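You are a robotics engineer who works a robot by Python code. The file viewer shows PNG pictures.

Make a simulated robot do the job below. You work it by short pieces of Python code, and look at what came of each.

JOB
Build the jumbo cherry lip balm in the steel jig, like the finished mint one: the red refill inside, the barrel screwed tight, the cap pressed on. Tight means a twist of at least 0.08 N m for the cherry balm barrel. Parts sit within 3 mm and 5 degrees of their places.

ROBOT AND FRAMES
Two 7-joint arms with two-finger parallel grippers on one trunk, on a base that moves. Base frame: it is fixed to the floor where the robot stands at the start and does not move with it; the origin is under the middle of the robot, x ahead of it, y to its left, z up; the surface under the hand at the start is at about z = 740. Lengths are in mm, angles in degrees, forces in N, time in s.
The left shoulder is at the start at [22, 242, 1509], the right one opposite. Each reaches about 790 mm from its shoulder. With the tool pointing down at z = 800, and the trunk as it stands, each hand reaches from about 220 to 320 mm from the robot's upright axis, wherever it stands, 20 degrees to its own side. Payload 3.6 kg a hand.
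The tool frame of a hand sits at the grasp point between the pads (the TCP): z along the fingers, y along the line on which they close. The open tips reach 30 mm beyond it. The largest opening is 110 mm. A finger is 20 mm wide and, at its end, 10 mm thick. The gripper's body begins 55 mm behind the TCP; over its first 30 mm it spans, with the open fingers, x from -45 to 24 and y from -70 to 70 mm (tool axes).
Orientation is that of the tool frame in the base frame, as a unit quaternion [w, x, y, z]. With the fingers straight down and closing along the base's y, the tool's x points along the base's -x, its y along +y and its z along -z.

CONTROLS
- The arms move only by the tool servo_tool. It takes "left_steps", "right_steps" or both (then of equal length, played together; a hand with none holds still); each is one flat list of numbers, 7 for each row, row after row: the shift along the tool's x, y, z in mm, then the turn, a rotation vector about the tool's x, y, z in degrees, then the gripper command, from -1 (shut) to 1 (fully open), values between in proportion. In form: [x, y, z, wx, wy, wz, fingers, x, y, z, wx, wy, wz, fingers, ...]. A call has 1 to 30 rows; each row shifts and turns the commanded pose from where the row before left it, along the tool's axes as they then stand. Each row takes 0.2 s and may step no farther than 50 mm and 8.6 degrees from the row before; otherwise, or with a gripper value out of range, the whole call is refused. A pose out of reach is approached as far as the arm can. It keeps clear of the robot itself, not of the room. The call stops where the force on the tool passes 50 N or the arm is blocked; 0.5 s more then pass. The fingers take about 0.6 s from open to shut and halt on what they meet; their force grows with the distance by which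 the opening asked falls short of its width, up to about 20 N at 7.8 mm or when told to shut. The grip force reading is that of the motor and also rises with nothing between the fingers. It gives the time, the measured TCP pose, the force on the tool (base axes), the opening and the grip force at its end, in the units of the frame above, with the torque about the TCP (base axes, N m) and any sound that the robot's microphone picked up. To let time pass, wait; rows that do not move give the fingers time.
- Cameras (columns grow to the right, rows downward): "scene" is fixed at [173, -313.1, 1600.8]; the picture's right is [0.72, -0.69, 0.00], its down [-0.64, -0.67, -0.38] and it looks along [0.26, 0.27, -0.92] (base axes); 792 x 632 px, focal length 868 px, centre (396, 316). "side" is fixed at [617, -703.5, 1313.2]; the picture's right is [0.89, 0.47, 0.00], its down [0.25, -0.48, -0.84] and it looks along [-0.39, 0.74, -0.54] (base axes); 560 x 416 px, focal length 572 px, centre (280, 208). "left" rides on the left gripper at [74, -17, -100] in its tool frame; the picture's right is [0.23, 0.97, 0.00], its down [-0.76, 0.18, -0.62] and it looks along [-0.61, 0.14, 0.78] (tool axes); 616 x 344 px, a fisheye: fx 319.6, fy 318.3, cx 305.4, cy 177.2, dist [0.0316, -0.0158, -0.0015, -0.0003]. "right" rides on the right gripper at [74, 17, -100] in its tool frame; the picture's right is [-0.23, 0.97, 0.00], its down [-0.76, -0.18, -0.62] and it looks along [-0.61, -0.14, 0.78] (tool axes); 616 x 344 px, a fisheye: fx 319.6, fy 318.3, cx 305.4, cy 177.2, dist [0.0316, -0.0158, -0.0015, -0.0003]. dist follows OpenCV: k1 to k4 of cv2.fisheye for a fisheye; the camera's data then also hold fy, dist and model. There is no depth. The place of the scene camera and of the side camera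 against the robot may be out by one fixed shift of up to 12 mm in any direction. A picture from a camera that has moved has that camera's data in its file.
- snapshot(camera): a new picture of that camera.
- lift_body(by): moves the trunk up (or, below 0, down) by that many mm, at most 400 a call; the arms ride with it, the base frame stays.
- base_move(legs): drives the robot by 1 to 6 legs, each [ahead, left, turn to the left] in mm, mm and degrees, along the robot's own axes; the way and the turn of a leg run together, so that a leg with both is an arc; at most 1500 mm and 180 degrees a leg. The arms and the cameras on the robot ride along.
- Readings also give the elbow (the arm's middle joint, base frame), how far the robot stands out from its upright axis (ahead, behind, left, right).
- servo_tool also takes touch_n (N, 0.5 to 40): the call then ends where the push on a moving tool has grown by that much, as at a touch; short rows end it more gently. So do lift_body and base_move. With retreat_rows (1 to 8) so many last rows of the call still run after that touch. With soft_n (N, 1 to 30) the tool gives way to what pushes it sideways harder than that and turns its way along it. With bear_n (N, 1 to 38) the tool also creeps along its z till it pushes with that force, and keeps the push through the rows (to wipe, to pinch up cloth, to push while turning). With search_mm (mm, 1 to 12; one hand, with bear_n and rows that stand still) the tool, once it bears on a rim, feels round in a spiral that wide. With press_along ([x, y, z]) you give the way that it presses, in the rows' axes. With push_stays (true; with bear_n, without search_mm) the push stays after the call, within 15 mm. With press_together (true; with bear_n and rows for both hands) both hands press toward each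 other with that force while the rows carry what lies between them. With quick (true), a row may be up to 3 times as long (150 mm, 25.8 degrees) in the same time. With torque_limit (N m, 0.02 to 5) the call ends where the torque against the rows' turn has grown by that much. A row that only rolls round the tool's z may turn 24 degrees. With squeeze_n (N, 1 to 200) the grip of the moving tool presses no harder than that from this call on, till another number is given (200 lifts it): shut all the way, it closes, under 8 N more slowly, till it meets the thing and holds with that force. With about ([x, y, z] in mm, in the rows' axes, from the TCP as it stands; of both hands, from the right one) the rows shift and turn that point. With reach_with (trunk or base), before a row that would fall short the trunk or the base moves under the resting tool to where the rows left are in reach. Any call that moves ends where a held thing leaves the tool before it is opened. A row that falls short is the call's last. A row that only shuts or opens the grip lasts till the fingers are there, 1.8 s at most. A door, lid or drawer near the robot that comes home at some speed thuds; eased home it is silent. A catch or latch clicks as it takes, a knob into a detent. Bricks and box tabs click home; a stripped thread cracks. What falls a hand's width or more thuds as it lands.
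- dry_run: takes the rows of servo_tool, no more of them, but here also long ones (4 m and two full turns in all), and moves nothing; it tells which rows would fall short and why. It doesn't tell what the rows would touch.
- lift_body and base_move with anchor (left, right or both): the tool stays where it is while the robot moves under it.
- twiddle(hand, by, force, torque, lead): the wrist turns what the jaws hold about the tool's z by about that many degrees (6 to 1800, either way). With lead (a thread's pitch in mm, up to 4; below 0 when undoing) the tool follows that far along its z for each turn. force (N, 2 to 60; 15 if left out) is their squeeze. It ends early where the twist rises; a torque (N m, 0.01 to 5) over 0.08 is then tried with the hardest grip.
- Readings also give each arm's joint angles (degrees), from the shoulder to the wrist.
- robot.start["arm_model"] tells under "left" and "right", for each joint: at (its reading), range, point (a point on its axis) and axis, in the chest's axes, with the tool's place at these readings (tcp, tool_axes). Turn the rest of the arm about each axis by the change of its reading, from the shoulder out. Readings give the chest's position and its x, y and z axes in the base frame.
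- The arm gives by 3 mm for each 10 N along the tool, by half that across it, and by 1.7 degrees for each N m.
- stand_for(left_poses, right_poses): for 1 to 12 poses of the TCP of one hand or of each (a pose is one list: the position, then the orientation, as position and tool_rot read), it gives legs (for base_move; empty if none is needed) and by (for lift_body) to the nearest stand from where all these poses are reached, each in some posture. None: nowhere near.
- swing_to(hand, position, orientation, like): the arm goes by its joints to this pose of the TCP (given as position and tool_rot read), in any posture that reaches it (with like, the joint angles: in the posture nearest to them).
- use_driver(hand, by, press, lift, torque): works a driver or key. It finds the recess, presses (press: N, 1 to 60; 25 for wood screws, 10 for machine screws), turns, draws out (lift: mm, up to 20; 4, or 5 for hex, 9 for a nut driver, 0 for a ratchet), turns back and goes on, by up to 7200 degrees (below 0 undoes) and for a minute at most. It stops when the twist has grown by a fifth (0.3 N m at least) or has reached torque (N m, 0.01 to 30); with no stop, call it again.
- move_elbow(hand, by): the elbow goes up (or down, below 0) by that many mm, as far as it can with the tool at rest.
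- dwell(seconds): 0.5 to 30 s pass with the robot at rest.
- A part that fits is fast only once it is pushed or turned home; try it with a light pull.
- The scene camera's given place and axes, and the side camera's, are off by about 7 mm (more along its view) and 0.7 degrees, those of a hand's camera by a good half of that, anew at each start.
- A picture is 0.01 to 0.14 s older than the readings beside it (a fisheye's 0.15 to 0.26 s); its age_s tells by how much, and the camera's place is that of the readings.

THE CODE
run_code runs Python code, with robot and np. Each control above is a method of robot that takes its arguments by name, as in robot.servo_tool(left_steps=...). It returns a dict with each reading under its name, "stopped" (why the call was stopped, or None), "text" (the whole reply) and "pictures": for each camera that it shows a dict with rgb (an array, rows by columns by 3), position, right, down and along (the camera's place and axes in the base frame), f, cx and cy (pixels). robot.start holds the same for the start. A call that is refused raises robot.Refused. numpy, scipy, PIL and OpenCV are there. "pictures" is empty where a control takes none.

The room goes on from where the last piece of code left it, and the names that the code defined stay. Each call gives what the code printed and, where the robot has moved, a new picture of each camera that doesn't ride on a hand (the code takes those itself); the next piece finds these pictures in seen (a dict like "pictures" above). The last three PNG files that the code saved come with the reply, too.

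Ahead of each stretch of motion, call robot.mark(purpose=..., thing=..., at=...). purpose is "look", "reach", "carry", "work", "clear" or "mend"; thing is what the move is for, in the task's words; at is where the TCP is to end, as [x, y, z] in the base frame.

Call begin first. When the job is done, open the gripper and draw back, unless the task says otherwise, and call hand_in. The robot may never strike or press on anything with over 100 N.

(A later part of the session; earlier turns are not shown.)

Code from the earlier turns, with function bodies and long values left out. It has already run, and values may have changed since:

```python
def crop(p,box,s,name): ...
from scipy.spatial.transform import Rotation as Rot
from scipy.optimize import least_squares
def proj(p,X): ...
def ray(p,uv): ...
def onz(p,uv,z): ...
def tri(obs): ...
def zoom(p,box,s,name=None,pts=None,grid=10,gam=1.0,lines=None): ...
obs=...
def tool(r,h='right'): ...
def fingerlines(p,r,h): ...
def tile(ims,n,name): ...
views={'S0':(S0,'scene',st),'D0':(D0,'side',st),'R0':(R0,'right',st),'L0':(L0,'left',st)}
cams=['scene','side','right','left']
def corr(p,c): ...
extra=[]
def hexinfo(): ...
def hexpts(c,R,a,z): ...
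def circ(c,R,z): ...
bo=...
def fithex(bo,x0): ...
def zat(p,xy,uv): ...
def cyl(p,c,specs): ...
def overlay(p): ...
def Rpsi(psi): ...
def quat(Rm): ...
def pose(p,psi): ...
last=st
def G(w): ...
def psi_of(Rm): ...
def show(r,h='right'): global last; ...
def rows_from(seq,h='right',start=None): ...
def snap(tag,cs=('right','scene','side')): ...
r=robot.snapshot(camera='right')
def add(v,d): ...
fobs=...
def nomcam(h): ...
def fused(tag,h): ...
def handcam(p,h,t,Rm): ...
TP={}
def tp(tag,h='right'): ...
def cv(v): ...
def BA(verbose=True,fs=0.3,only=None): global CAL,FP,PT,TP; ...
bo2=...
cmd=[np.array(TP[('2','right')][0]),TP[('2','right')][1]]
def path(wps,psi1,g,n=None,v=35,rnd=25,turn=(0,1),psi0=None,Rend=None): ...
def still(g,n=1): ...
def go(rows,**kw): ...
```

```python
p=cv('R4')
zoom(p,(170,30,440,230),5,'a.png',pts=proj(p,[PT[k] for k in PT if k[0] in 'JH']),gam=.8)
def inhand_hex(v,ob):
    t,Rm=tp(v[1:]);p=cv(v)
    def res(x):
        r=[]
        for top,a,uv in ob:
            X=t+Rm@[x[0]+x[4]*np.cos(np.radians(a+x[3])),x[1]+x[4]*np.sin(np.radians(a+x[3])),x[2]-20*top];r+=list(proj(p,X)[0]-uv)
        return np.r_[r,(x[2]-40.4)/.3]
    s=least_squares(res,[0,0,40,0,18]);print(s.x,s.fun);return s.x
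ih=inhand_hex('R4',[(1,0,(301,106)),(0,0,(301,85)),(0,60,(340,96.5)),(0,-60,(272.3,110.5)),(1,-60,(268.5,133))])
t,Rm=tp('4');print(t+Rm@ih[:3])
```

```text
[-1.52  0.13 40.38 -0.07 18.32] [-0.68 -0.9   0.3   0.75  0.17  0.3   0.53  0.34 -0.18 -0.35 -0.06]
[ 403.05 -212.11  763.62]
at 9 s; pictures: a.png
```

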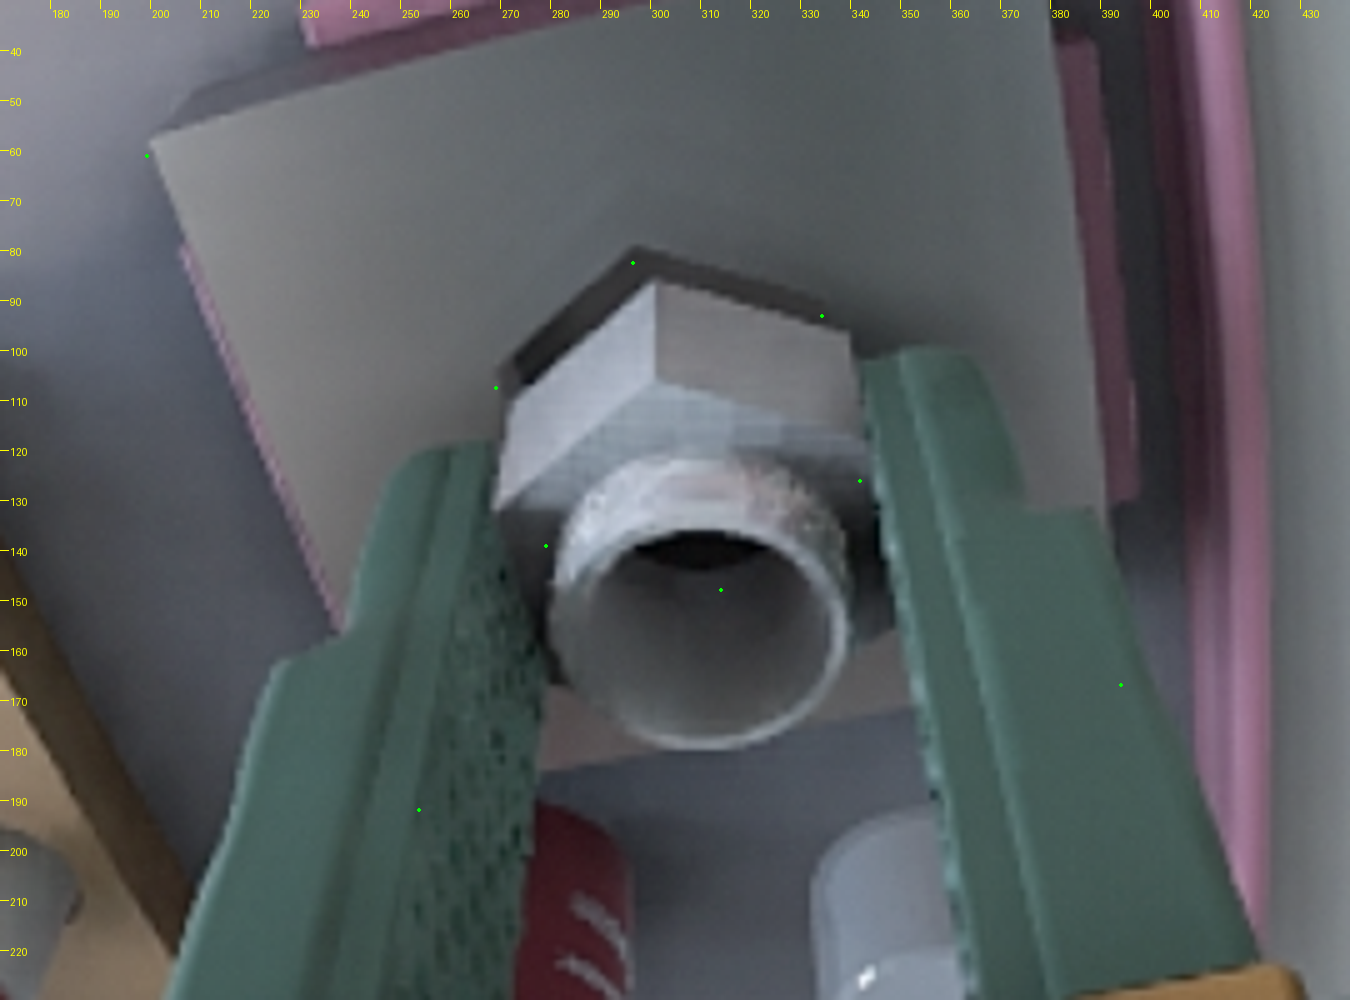

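```python
add('R4',{'JC':(199.7,58),'H3':(297.3,78.6),'H2':(269.5,104.3)})
add('R3',{'neck':(310.3,156.6)})
fobs+=[('R4','right',1,-1,(268.5,118)),('R4','right',1,1,(342,102.3)),('D4','right',1,1,(294.3,333))]
# the held base: corners seen from both cameras
obs['b0']={'R4':(301,85.5),'D4':(297,347.7)};obs['b0t']={'R4':(301,106),'D4':(297,335.7)}
BA(only=['neck','barrel','cap','red','b0','b0t']);hexinfo()
ih=inhand_hex('R4',[(1,0,(301,106)),(0,0,(301,85.5)),(0,60,(340,96.5)),(0,-60,(272.3,110.5)),(1,-60,(268.5,133))])
t,Rm=tp('4');print(t+Rm@ih[:3],psi_of(Rm),PT['H3'])
```

```text
cost 45.24708015663364 [-0.36  0.87 -0.08]
scene [ -4.27 -12.84  -5.29  -0.41   0.13  -0.14  -0.05]
side [ 6.95 -0.88  3.47  0.21 -0.17  0.67  0.1 ]
right [-0.44 -0.47  8.7  -0.15 -0.43 -0.19  0.03]
left [ 2.11  0.37  2.25  0.02 -0.02  0.42 -0.14]
('0', 'left') [ 411.89   -1.47 1094.02] [-0.38 -0.13 -0.09  0.01  0.01 -0.02]
('0', 'right') [ 343.23 -430.16 1055.26] [-0.24 -0.06 -0.14 -0.01  0.02  0.05]
('1', 'right') [ 367.57 -274.85 1055.38] [ 0.25 -0.01  0.2  -0.   -0.02 -0.07]
('2', 'left') [385.12 130.4  859.87] [-0.09 -0.03 -0.01 -0.    0.    0.  ]
('2', 'right') [ 367.01 -273.95  821.52] [-0.37  0.07  0.01  0.01  0.02 -0.  ]
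('3', 'right') [ 366.8  -274.81  784.57] [ 0.28 -0.67 -0.12 -0.   -0.   -0.  ]
('4', 'right') [ 403.18 -212.87  804.11] [ 0.52  0.79  0.11  0.02 -0.02  0.01]
neck [ 367.44 -274.07  774.68] [0.44 0.44 1.1 ]
barrel [ 466.63 -162.3   796.29] [0.52 0.65 1.11]
cap [ 423.33 -130.31  769.65] [0.53 0.72 1.19]
red [ 513.67 -209.98  819.95] [0.55 0.61 0.99]
b0 [ 396.41 -229.05  765.16] [0.5  0.62 1.39]
b0t [ 396.04 -228.95  786.3 ] [0.49 0.62 1.32]
[('cap', 'L0', [0.1, -1.0]), ('tablec', 'L0', [0.4, 1.8]), ('rk1', 'L0', [-1.1, -0.9])]
hex c [ 403.87 -214.17  761.31] R [18.43 18.38 18.09 18.42 18.08 18.33] ang [7.96 8.21 8.1  7.98 8.53 8.79]
jig c [ 403.89 -213.99  761.28] [79.79 79.97 79.64 79.76] [68.02 68.   67.87 68.11]
[-1.57  0.07 40.38 -0.04 18.29] [-0.68 -0.8   0.3   0.38  0.1   0.43  0.56  0.43 -0.15 -0.3  -0.05]
[ 403.66 -211.28  763.73] 68.1331345772007 [ 396.97 -231.25  761.37]
at 9 s; pictures: none, as the robot has not moved
```

```python
cmd[:]=list(tp('4'))
x,y=cmd[0][0]+0.4,cmd[0][1]-2.15
robot.mark(purpose='carry',thing='white hex base into the steel jig',at=[x,y,792])
rows=rows_from([([x,y,z],Rpsi(68.1),-1) for z in (803.6,802.5,801,799,797,795,793.5,792.5,791.5,790.8)],start=cmd)
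go(rows,touch_n=4)
snap('5',('right','side'));print(fused('5','right')[0])
tile([zoom(cv('R5'),(245,70,375,200),6,gam=.8),zoom(cv('D5'),(275,305,340,370),12)],2,'a.png')
```

```text
t 10.8 stop stopped in row 6 (right hand): the force on the tool changed by as much as was asked; the commanded pose now lies on the row's line, as far along as the tool got | p [ 404.1 -214.6  800.1] psi 68.1 tilt [-0.06  0.09] F [-2.6, 0.3, 0.0] T [0.01, 0.06, -0.02] w 30.5 gf 19.7 q [12.7, 5.5, -10.6, 93.1, 143.6, 124.5, 79.4]
    ["right joints allow a turn about the tool's z of: [50.0, -270.0]", "stopped in row 6 (right hand): the force on the tool changed by as much as was asked; the commanded pose now lies on the row's line, as far along as the tool got"]
    aim [ 403.58 -215.02  790.8 ] read-aim [0.52 0.42 9.3 ]
[ 405.25 -215.28  799.8 ]
at 11 s; pictures: scene, side, a.png
```

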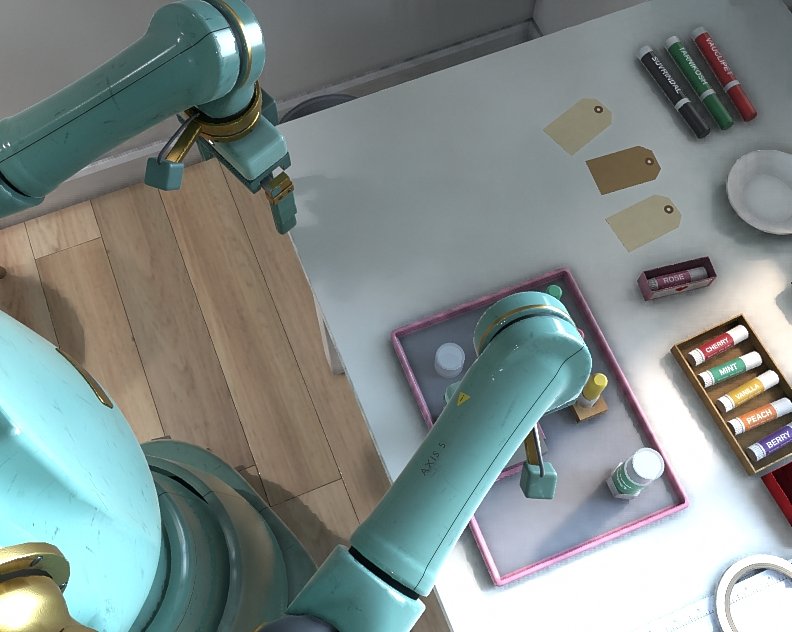

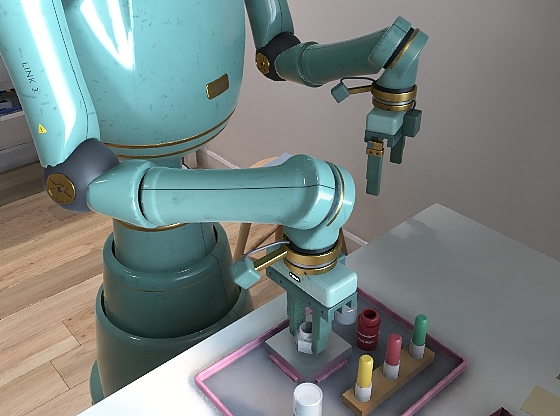

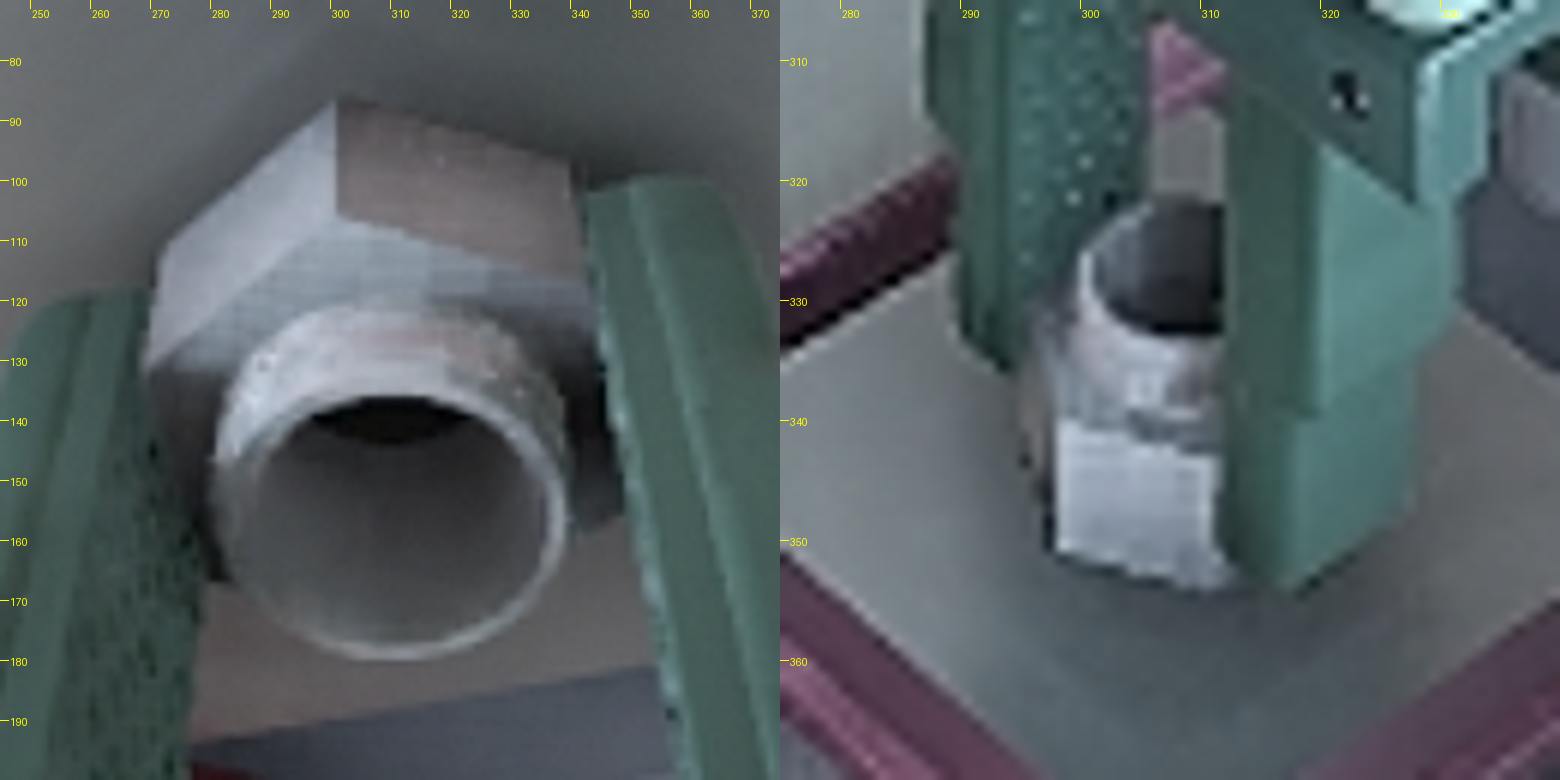

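```python
p=cv('R5')
zoom(p,(170,30,440,230),5,'a.png',pts=proj(p,[PT[k] for k in PT if k[0] in 'JH']),gam=.8)
tile([zoom(cv(v),(285,320,330,362),16,pts=proj(cv(v),[PT[k] for k in PT if k[0] in 'H'])) for v in('D0','D5')],2,'b.png')
```

```text
at 11 s; pictures: a.png, b.png
```

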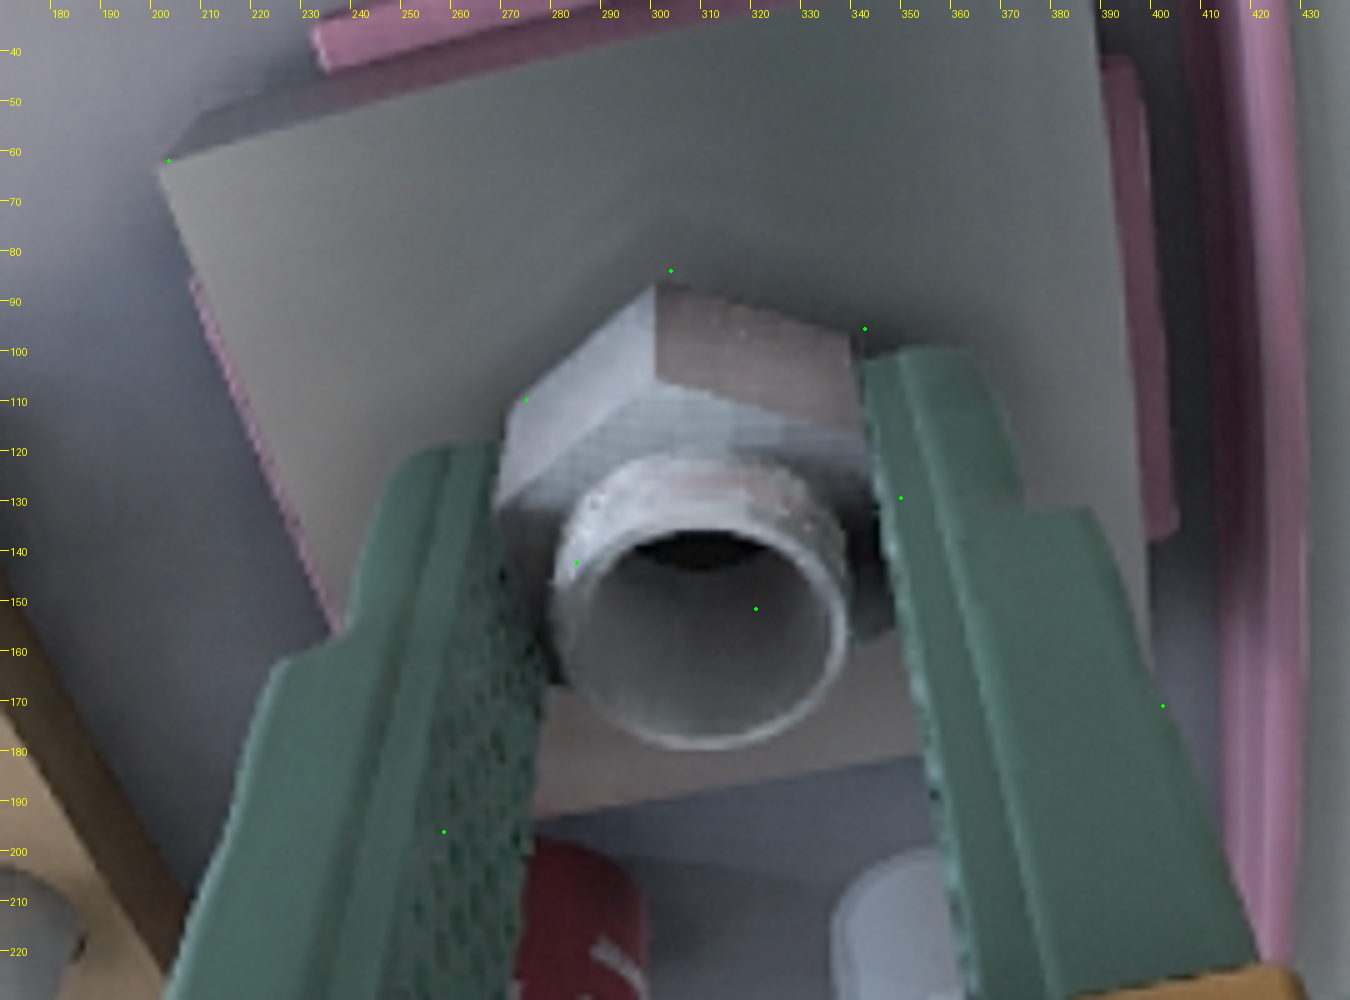

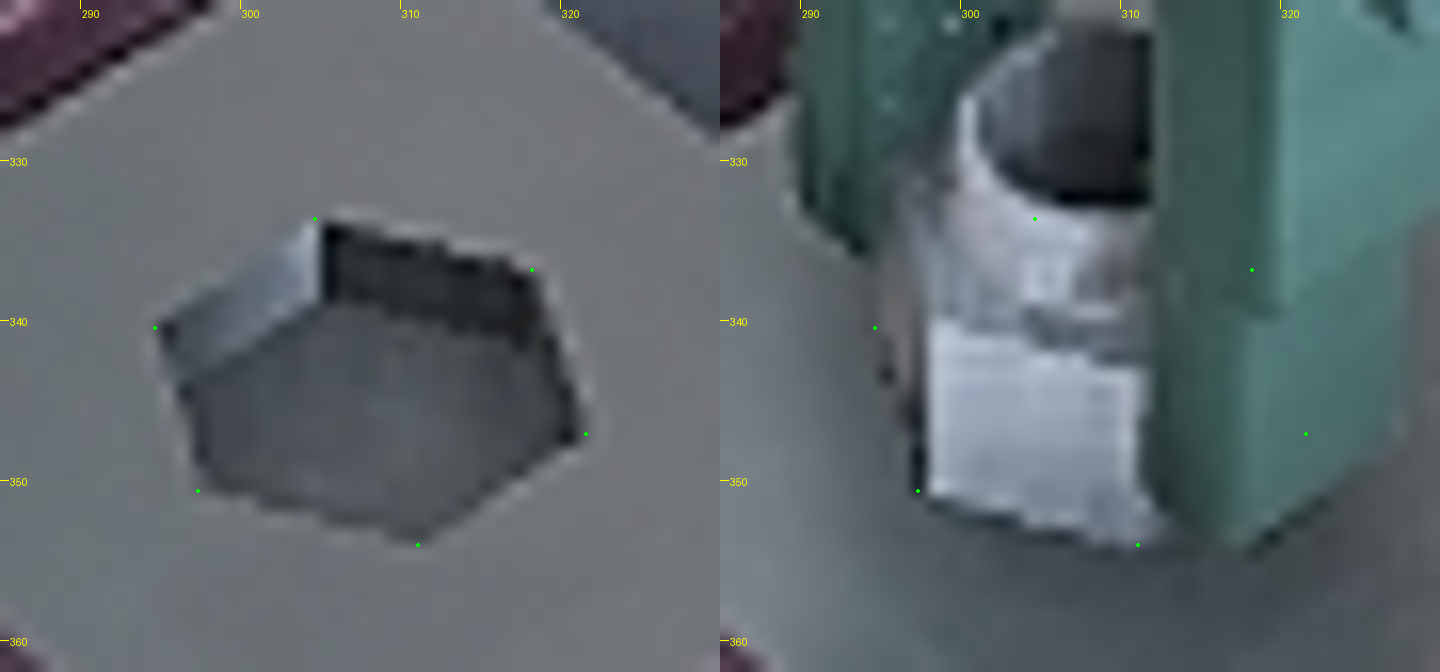

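```python
robot.mark(purpose='work',thing='seat the white hex base in the steel jig',at=[403.8,-215,792])
go(still(-1,5),bear_n=8,search_mm=2)
snap('6',('right','side'));print(fused('6','right')[0])
tile([zoom(cv('R6'),(185,50,415,230),4,gam=.8,pts=proj(cv('R6'),[PT[k] for k in PT if k[0] in 'JH'])),zoom(cv('D6'),(275,305,340,370),11)],2,'a.png')
```

```text
t 13.3 stop stopped in row 5 (right hand): it sank and bears again, or is held from two sides; the commanded pose is now the measured one | p [ 405.  -213.6  792.4] psi 68.0 tilt [0. 0.] F [-0.1, 0.6, 1.6] T [-0.02, 0.02, -0.01] w 30.5 gf 19.9 q [12.2, 4.5, -9.7, 92.0, 143.5, 122.4, 79.6]
    ["right joints allow a turn about the tool's z of: [40.0, -270.0]", 'the right tool went since the first touch: [-0.4, 0.3, -7.3]', 'stopped in row 5 (right hand): it sank and bears again, or is held from two sides; the commanded pose is now the measured one']
    aim [ 404.1 -214.6  800.1] read-aim [ 0.9  1.  -7.7]
[ 404.64 -214.36  792.26]
at 13 s; pictures: scene, side, a.png
```

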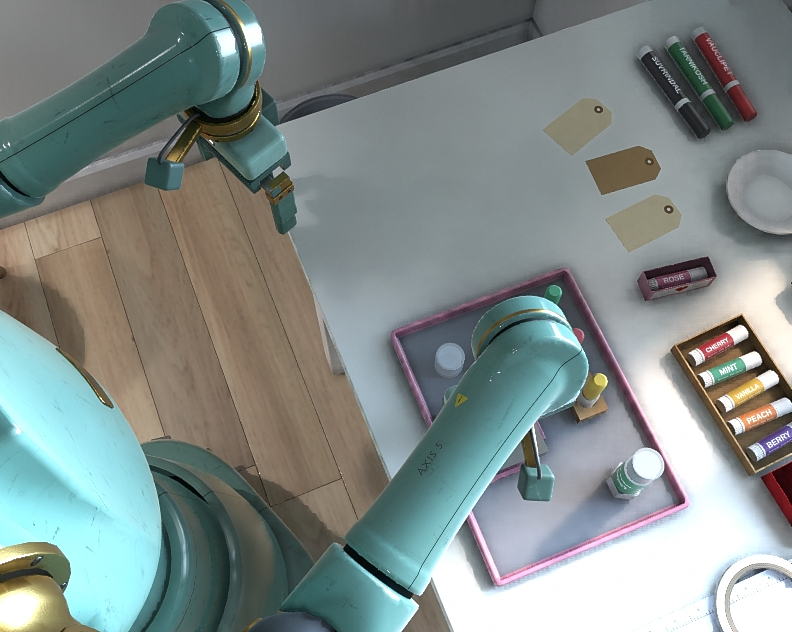

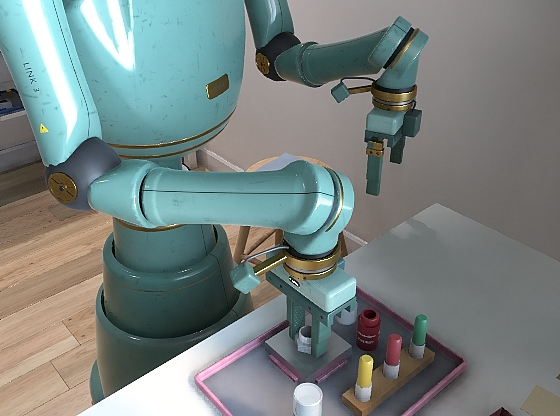

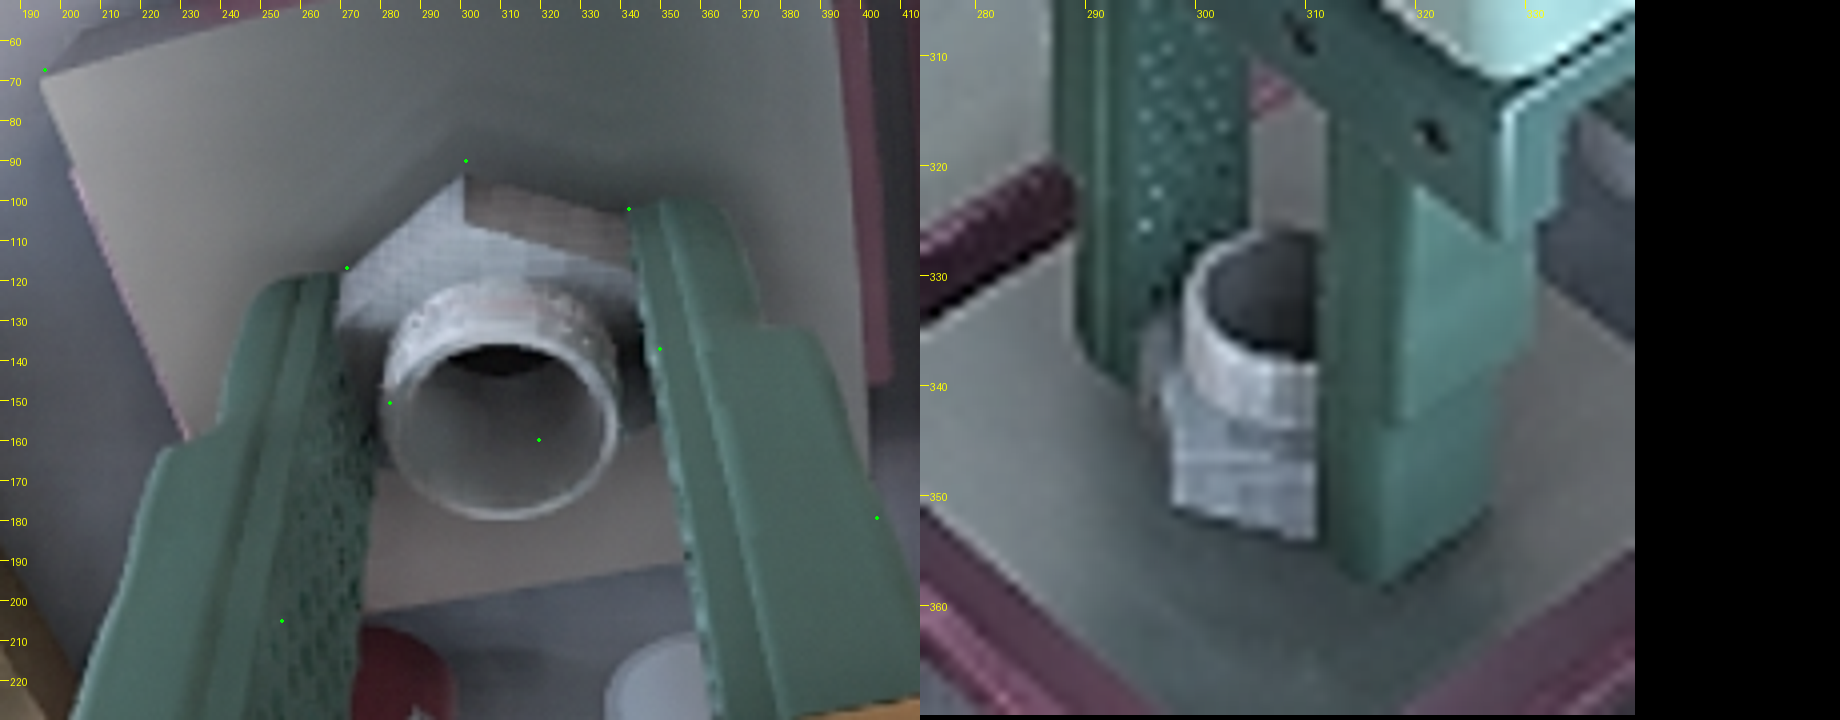

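```python
cmd[:]=[np.array([404.3,-214.9,792.3]),tp('6')[1]]
robot.mark(purpose='clear',thing='white hex base',at=[404.3,-214.9,792.3])
go(still(G(42)))
robot.mark(purpose='reach',thing='red refill',at=[514,-209.8,808])
rows=path([[404.3,-214.9,850],[450,-213,866],[514,-209.8,870],[514,-209.8,808]],68,G(42),v=28,rnd=18)
d=robot.dry_run(right_steps=rows)['text'];print(d)
if d.startswith('every row'):
    go(rows)
    snap('7');print(fused('7','right')[0])
    p=cv('R7')
    tile([zoom(p,(200,40,420,260),4,gam=.8,lines=cyl(p,PT['red'],[(5.5,820),(9,774.5),(9,757.4)])),zoom(cv('D7'),(280,306,420,416),7)],2,'a.png')
```

```text
t 13.9 stop None | p [ 405.1 -213.8  792.4] psi 68.0 tilt [0. 0.] F [-0.6, -0.1, 1.0] T [-0.04, 0.0, -0.03] w 42.5 gf 0.1 q [12.3, 4.5, -9.7, 92.0, 143.5, 122.4, 79.7]
    ["right joints allow a turn about the tool's z of: [40.0, -270.0]"]
    aim [ 404.3 -214.9  792.3] read-aim [0.8 1.1 0.1]
every row is in reach
t 16.2 stop None | p [ 515.9 -209.   808.1] psi 68.1 tilt [-0.16  0.03] F [-0.3, 0.1, -0.7] T [-0.03, 0.0, 0.01] w 42.7 gf 0.2 q [33.9, -2.5, -2.6, 63.1, 142.0, 113.2, 78.3]
    ["right joints allow a turn about the tool's z of: [100.0, -260.0]"]
    aim [ 514.  -209.8  808. ] read-aim [1.9 0.8 0.1]
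[ 516.   -208.8   807.67]
at 16 s; pictures: scene, side, a.png
```

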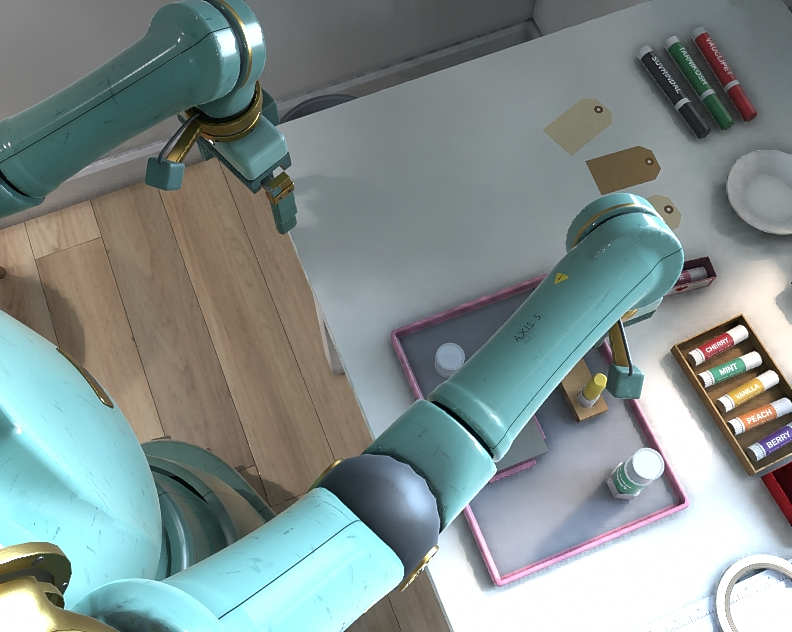

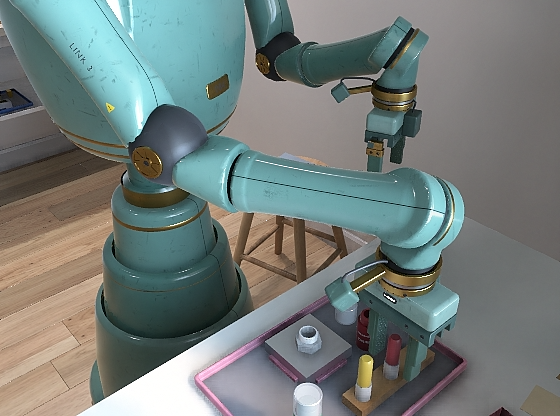

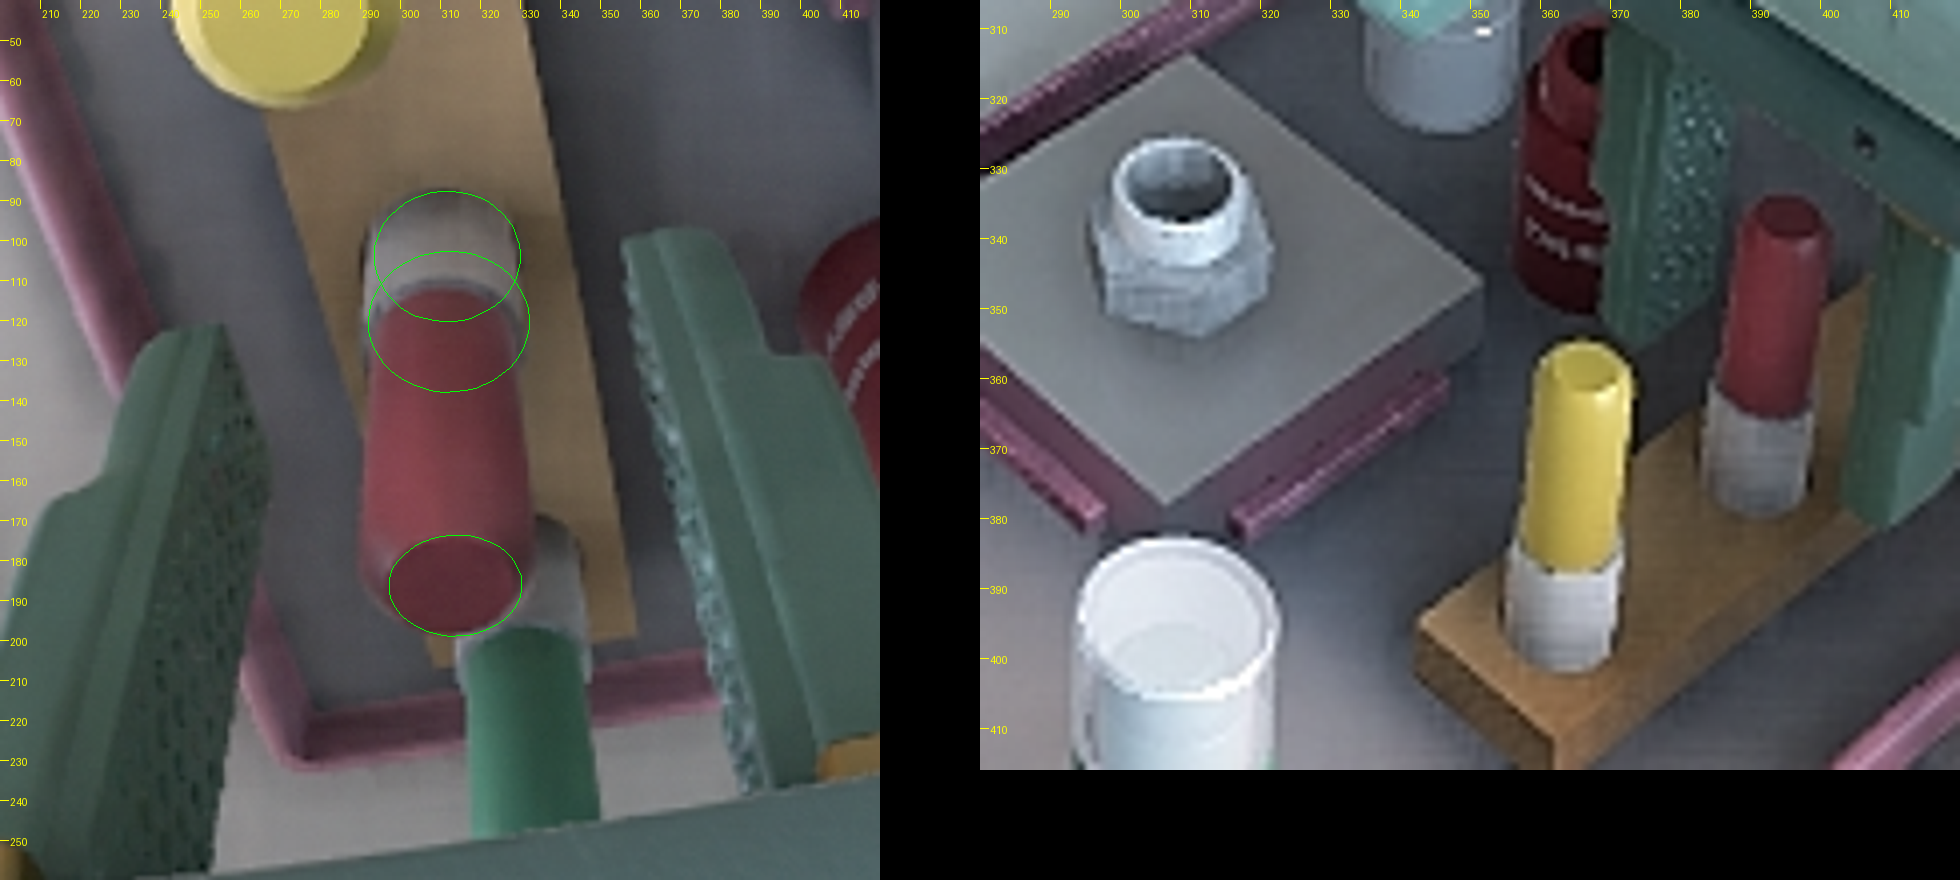

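```python
p=cv('R7');t,Rm=tp('7')
def intool(v,uv,z):
    p=cv(v);t,Rm=tp(v[1:]);o,d=ray(p,uv);o=Rm.T@(o-t);d=Rm.T@d;return o+d*(z-o[2])/d[2]
def toolcyl(v,xy,specs,tag=None,slope=(0,0)):
    p=cv(v);t,Rm=tp(tag or v[1:]);return [proj(p,t+circ(np.array(xy)+np.array(slope)*z,R,z)@Rm.T) for R,z in specs]
print(intool('R7',(312.5,186.3),t[2]-820),Rm.T@(PT['red']-t))
zoom(p,(275,80,350,205),9,'a.png',gam=.8)
print('neck in jig',zat(cv('D7'),[404,-214],(307.7,331.8)))
zoom(cv('D7'),(285,315,335,360),16,'b.png',lines=cyl(cv('D7'),[404,-214],[(11,782),(9.5,782)]))
```

```text
[  2.31   1.36 -12.33] [  1.97   1.75 -12.28]
neck in jig (np.float64(782.5978824606952), array([0.64, 0.01]))
at 16 s; pictures: a.png, b.png
```

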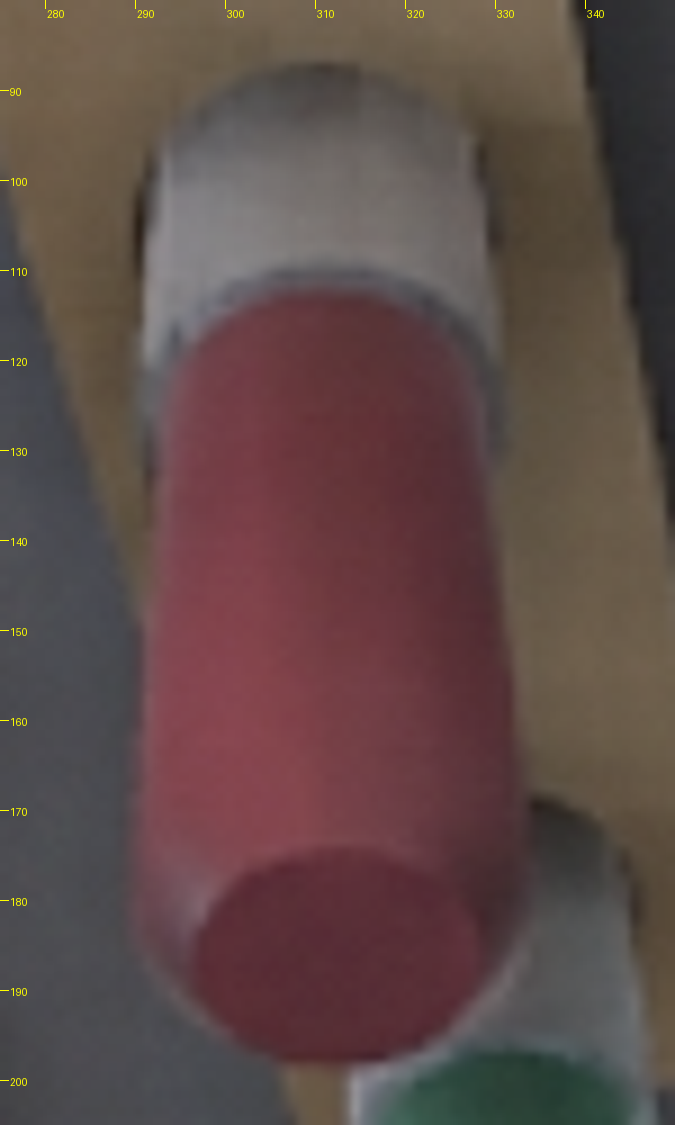

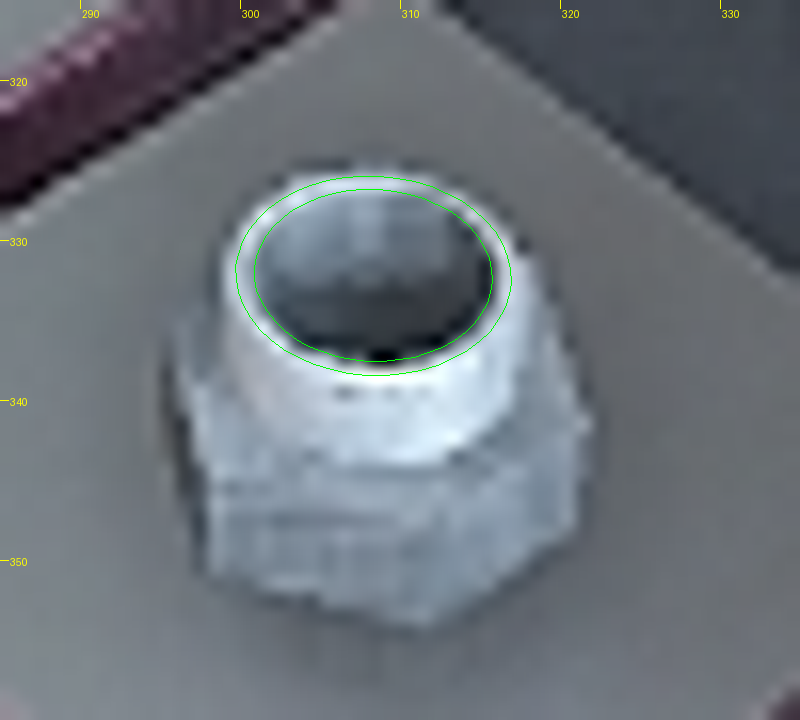

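```python
cmd[:]=list(tp('7'));t,Rm=cmd
tg=t+Rm@[2.2,1.1,5.0]
robot.mark(purpose='reach',thing='red refill',at=list(map(float,tg)))
go(path([tg],68.1,G(28),n=2)+still(G(28))+still(-1),squeeze_n=15)
snap('8',('right','side'));print(fused('8','right')[0])
if 14<last['right_grip_width']<20 and not last['stopped']:
    robot.mark(purpose='carry',thing='red refill to the base in the jig',at=[404.2,-214,845])
    go(path([[tg[0],tg[1],860],[404.2,-214,860],[404.2,-214,845]],68.1,-1,v=24,rnd=22))
    snap('9',('right','side'));print(fused('9','right')[0])
    p=cv('R9')
    tile([zoom(cv('R8'),(255,55,365,205),6,gam=.8),zoom(p,(255,55,365,205),6,gam=.8)],2,'a.png')
    zoom(cv('D9'),(275,275,345,360),12,'b.png')
    zoom(p,(170,0,440,200),5,'c.png',pts=proj(p,[PT[k] for k in PT if k[0] in 'JH']),gam=.8)
```

```text
t 17.8 stop None | p [ 514.  -210.9  801.5] psi 68.1 tilt [-0.03 -0.16] F [0.8, -0.3, 0.3] T [-0.02, -0.01, 0.0] w 16.9 gf 14.0 q [33.4, -2.6, -2.1, 63.0, 142.0, 112.1, 78.4]
    ["right joints allow a turn about the tool's z of: [100.0, -260.0]"]
    aim [ 514.15 -210.42  802.67] read-aim [-0.15 -0.48 -1.17]
[ 513.99 -212.    801.45]
t 19.9 stop None | p [ 404.5 -214.5  844.1] psi 68.1 tilt [-0.03 -0.16] F [-0.1, 0.2, -0.1] T [-0.02, 0.0, 0.02] w 16.9 gf 13.9 q [14.2, 7.2, -11.6, 100.6, 136.0, 139.0, 72.1]
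    ["right joints allow a turn about the tool's z of: [50.0, -270.0]"]
    aim [ 404.2 -214.   845. ] read-aim [ 0.3 -0.5 -0.9]
[ 404.7  -215.27  843.74]
at 20 s; pictures: scene, side, a.png, b.png, c.png
```

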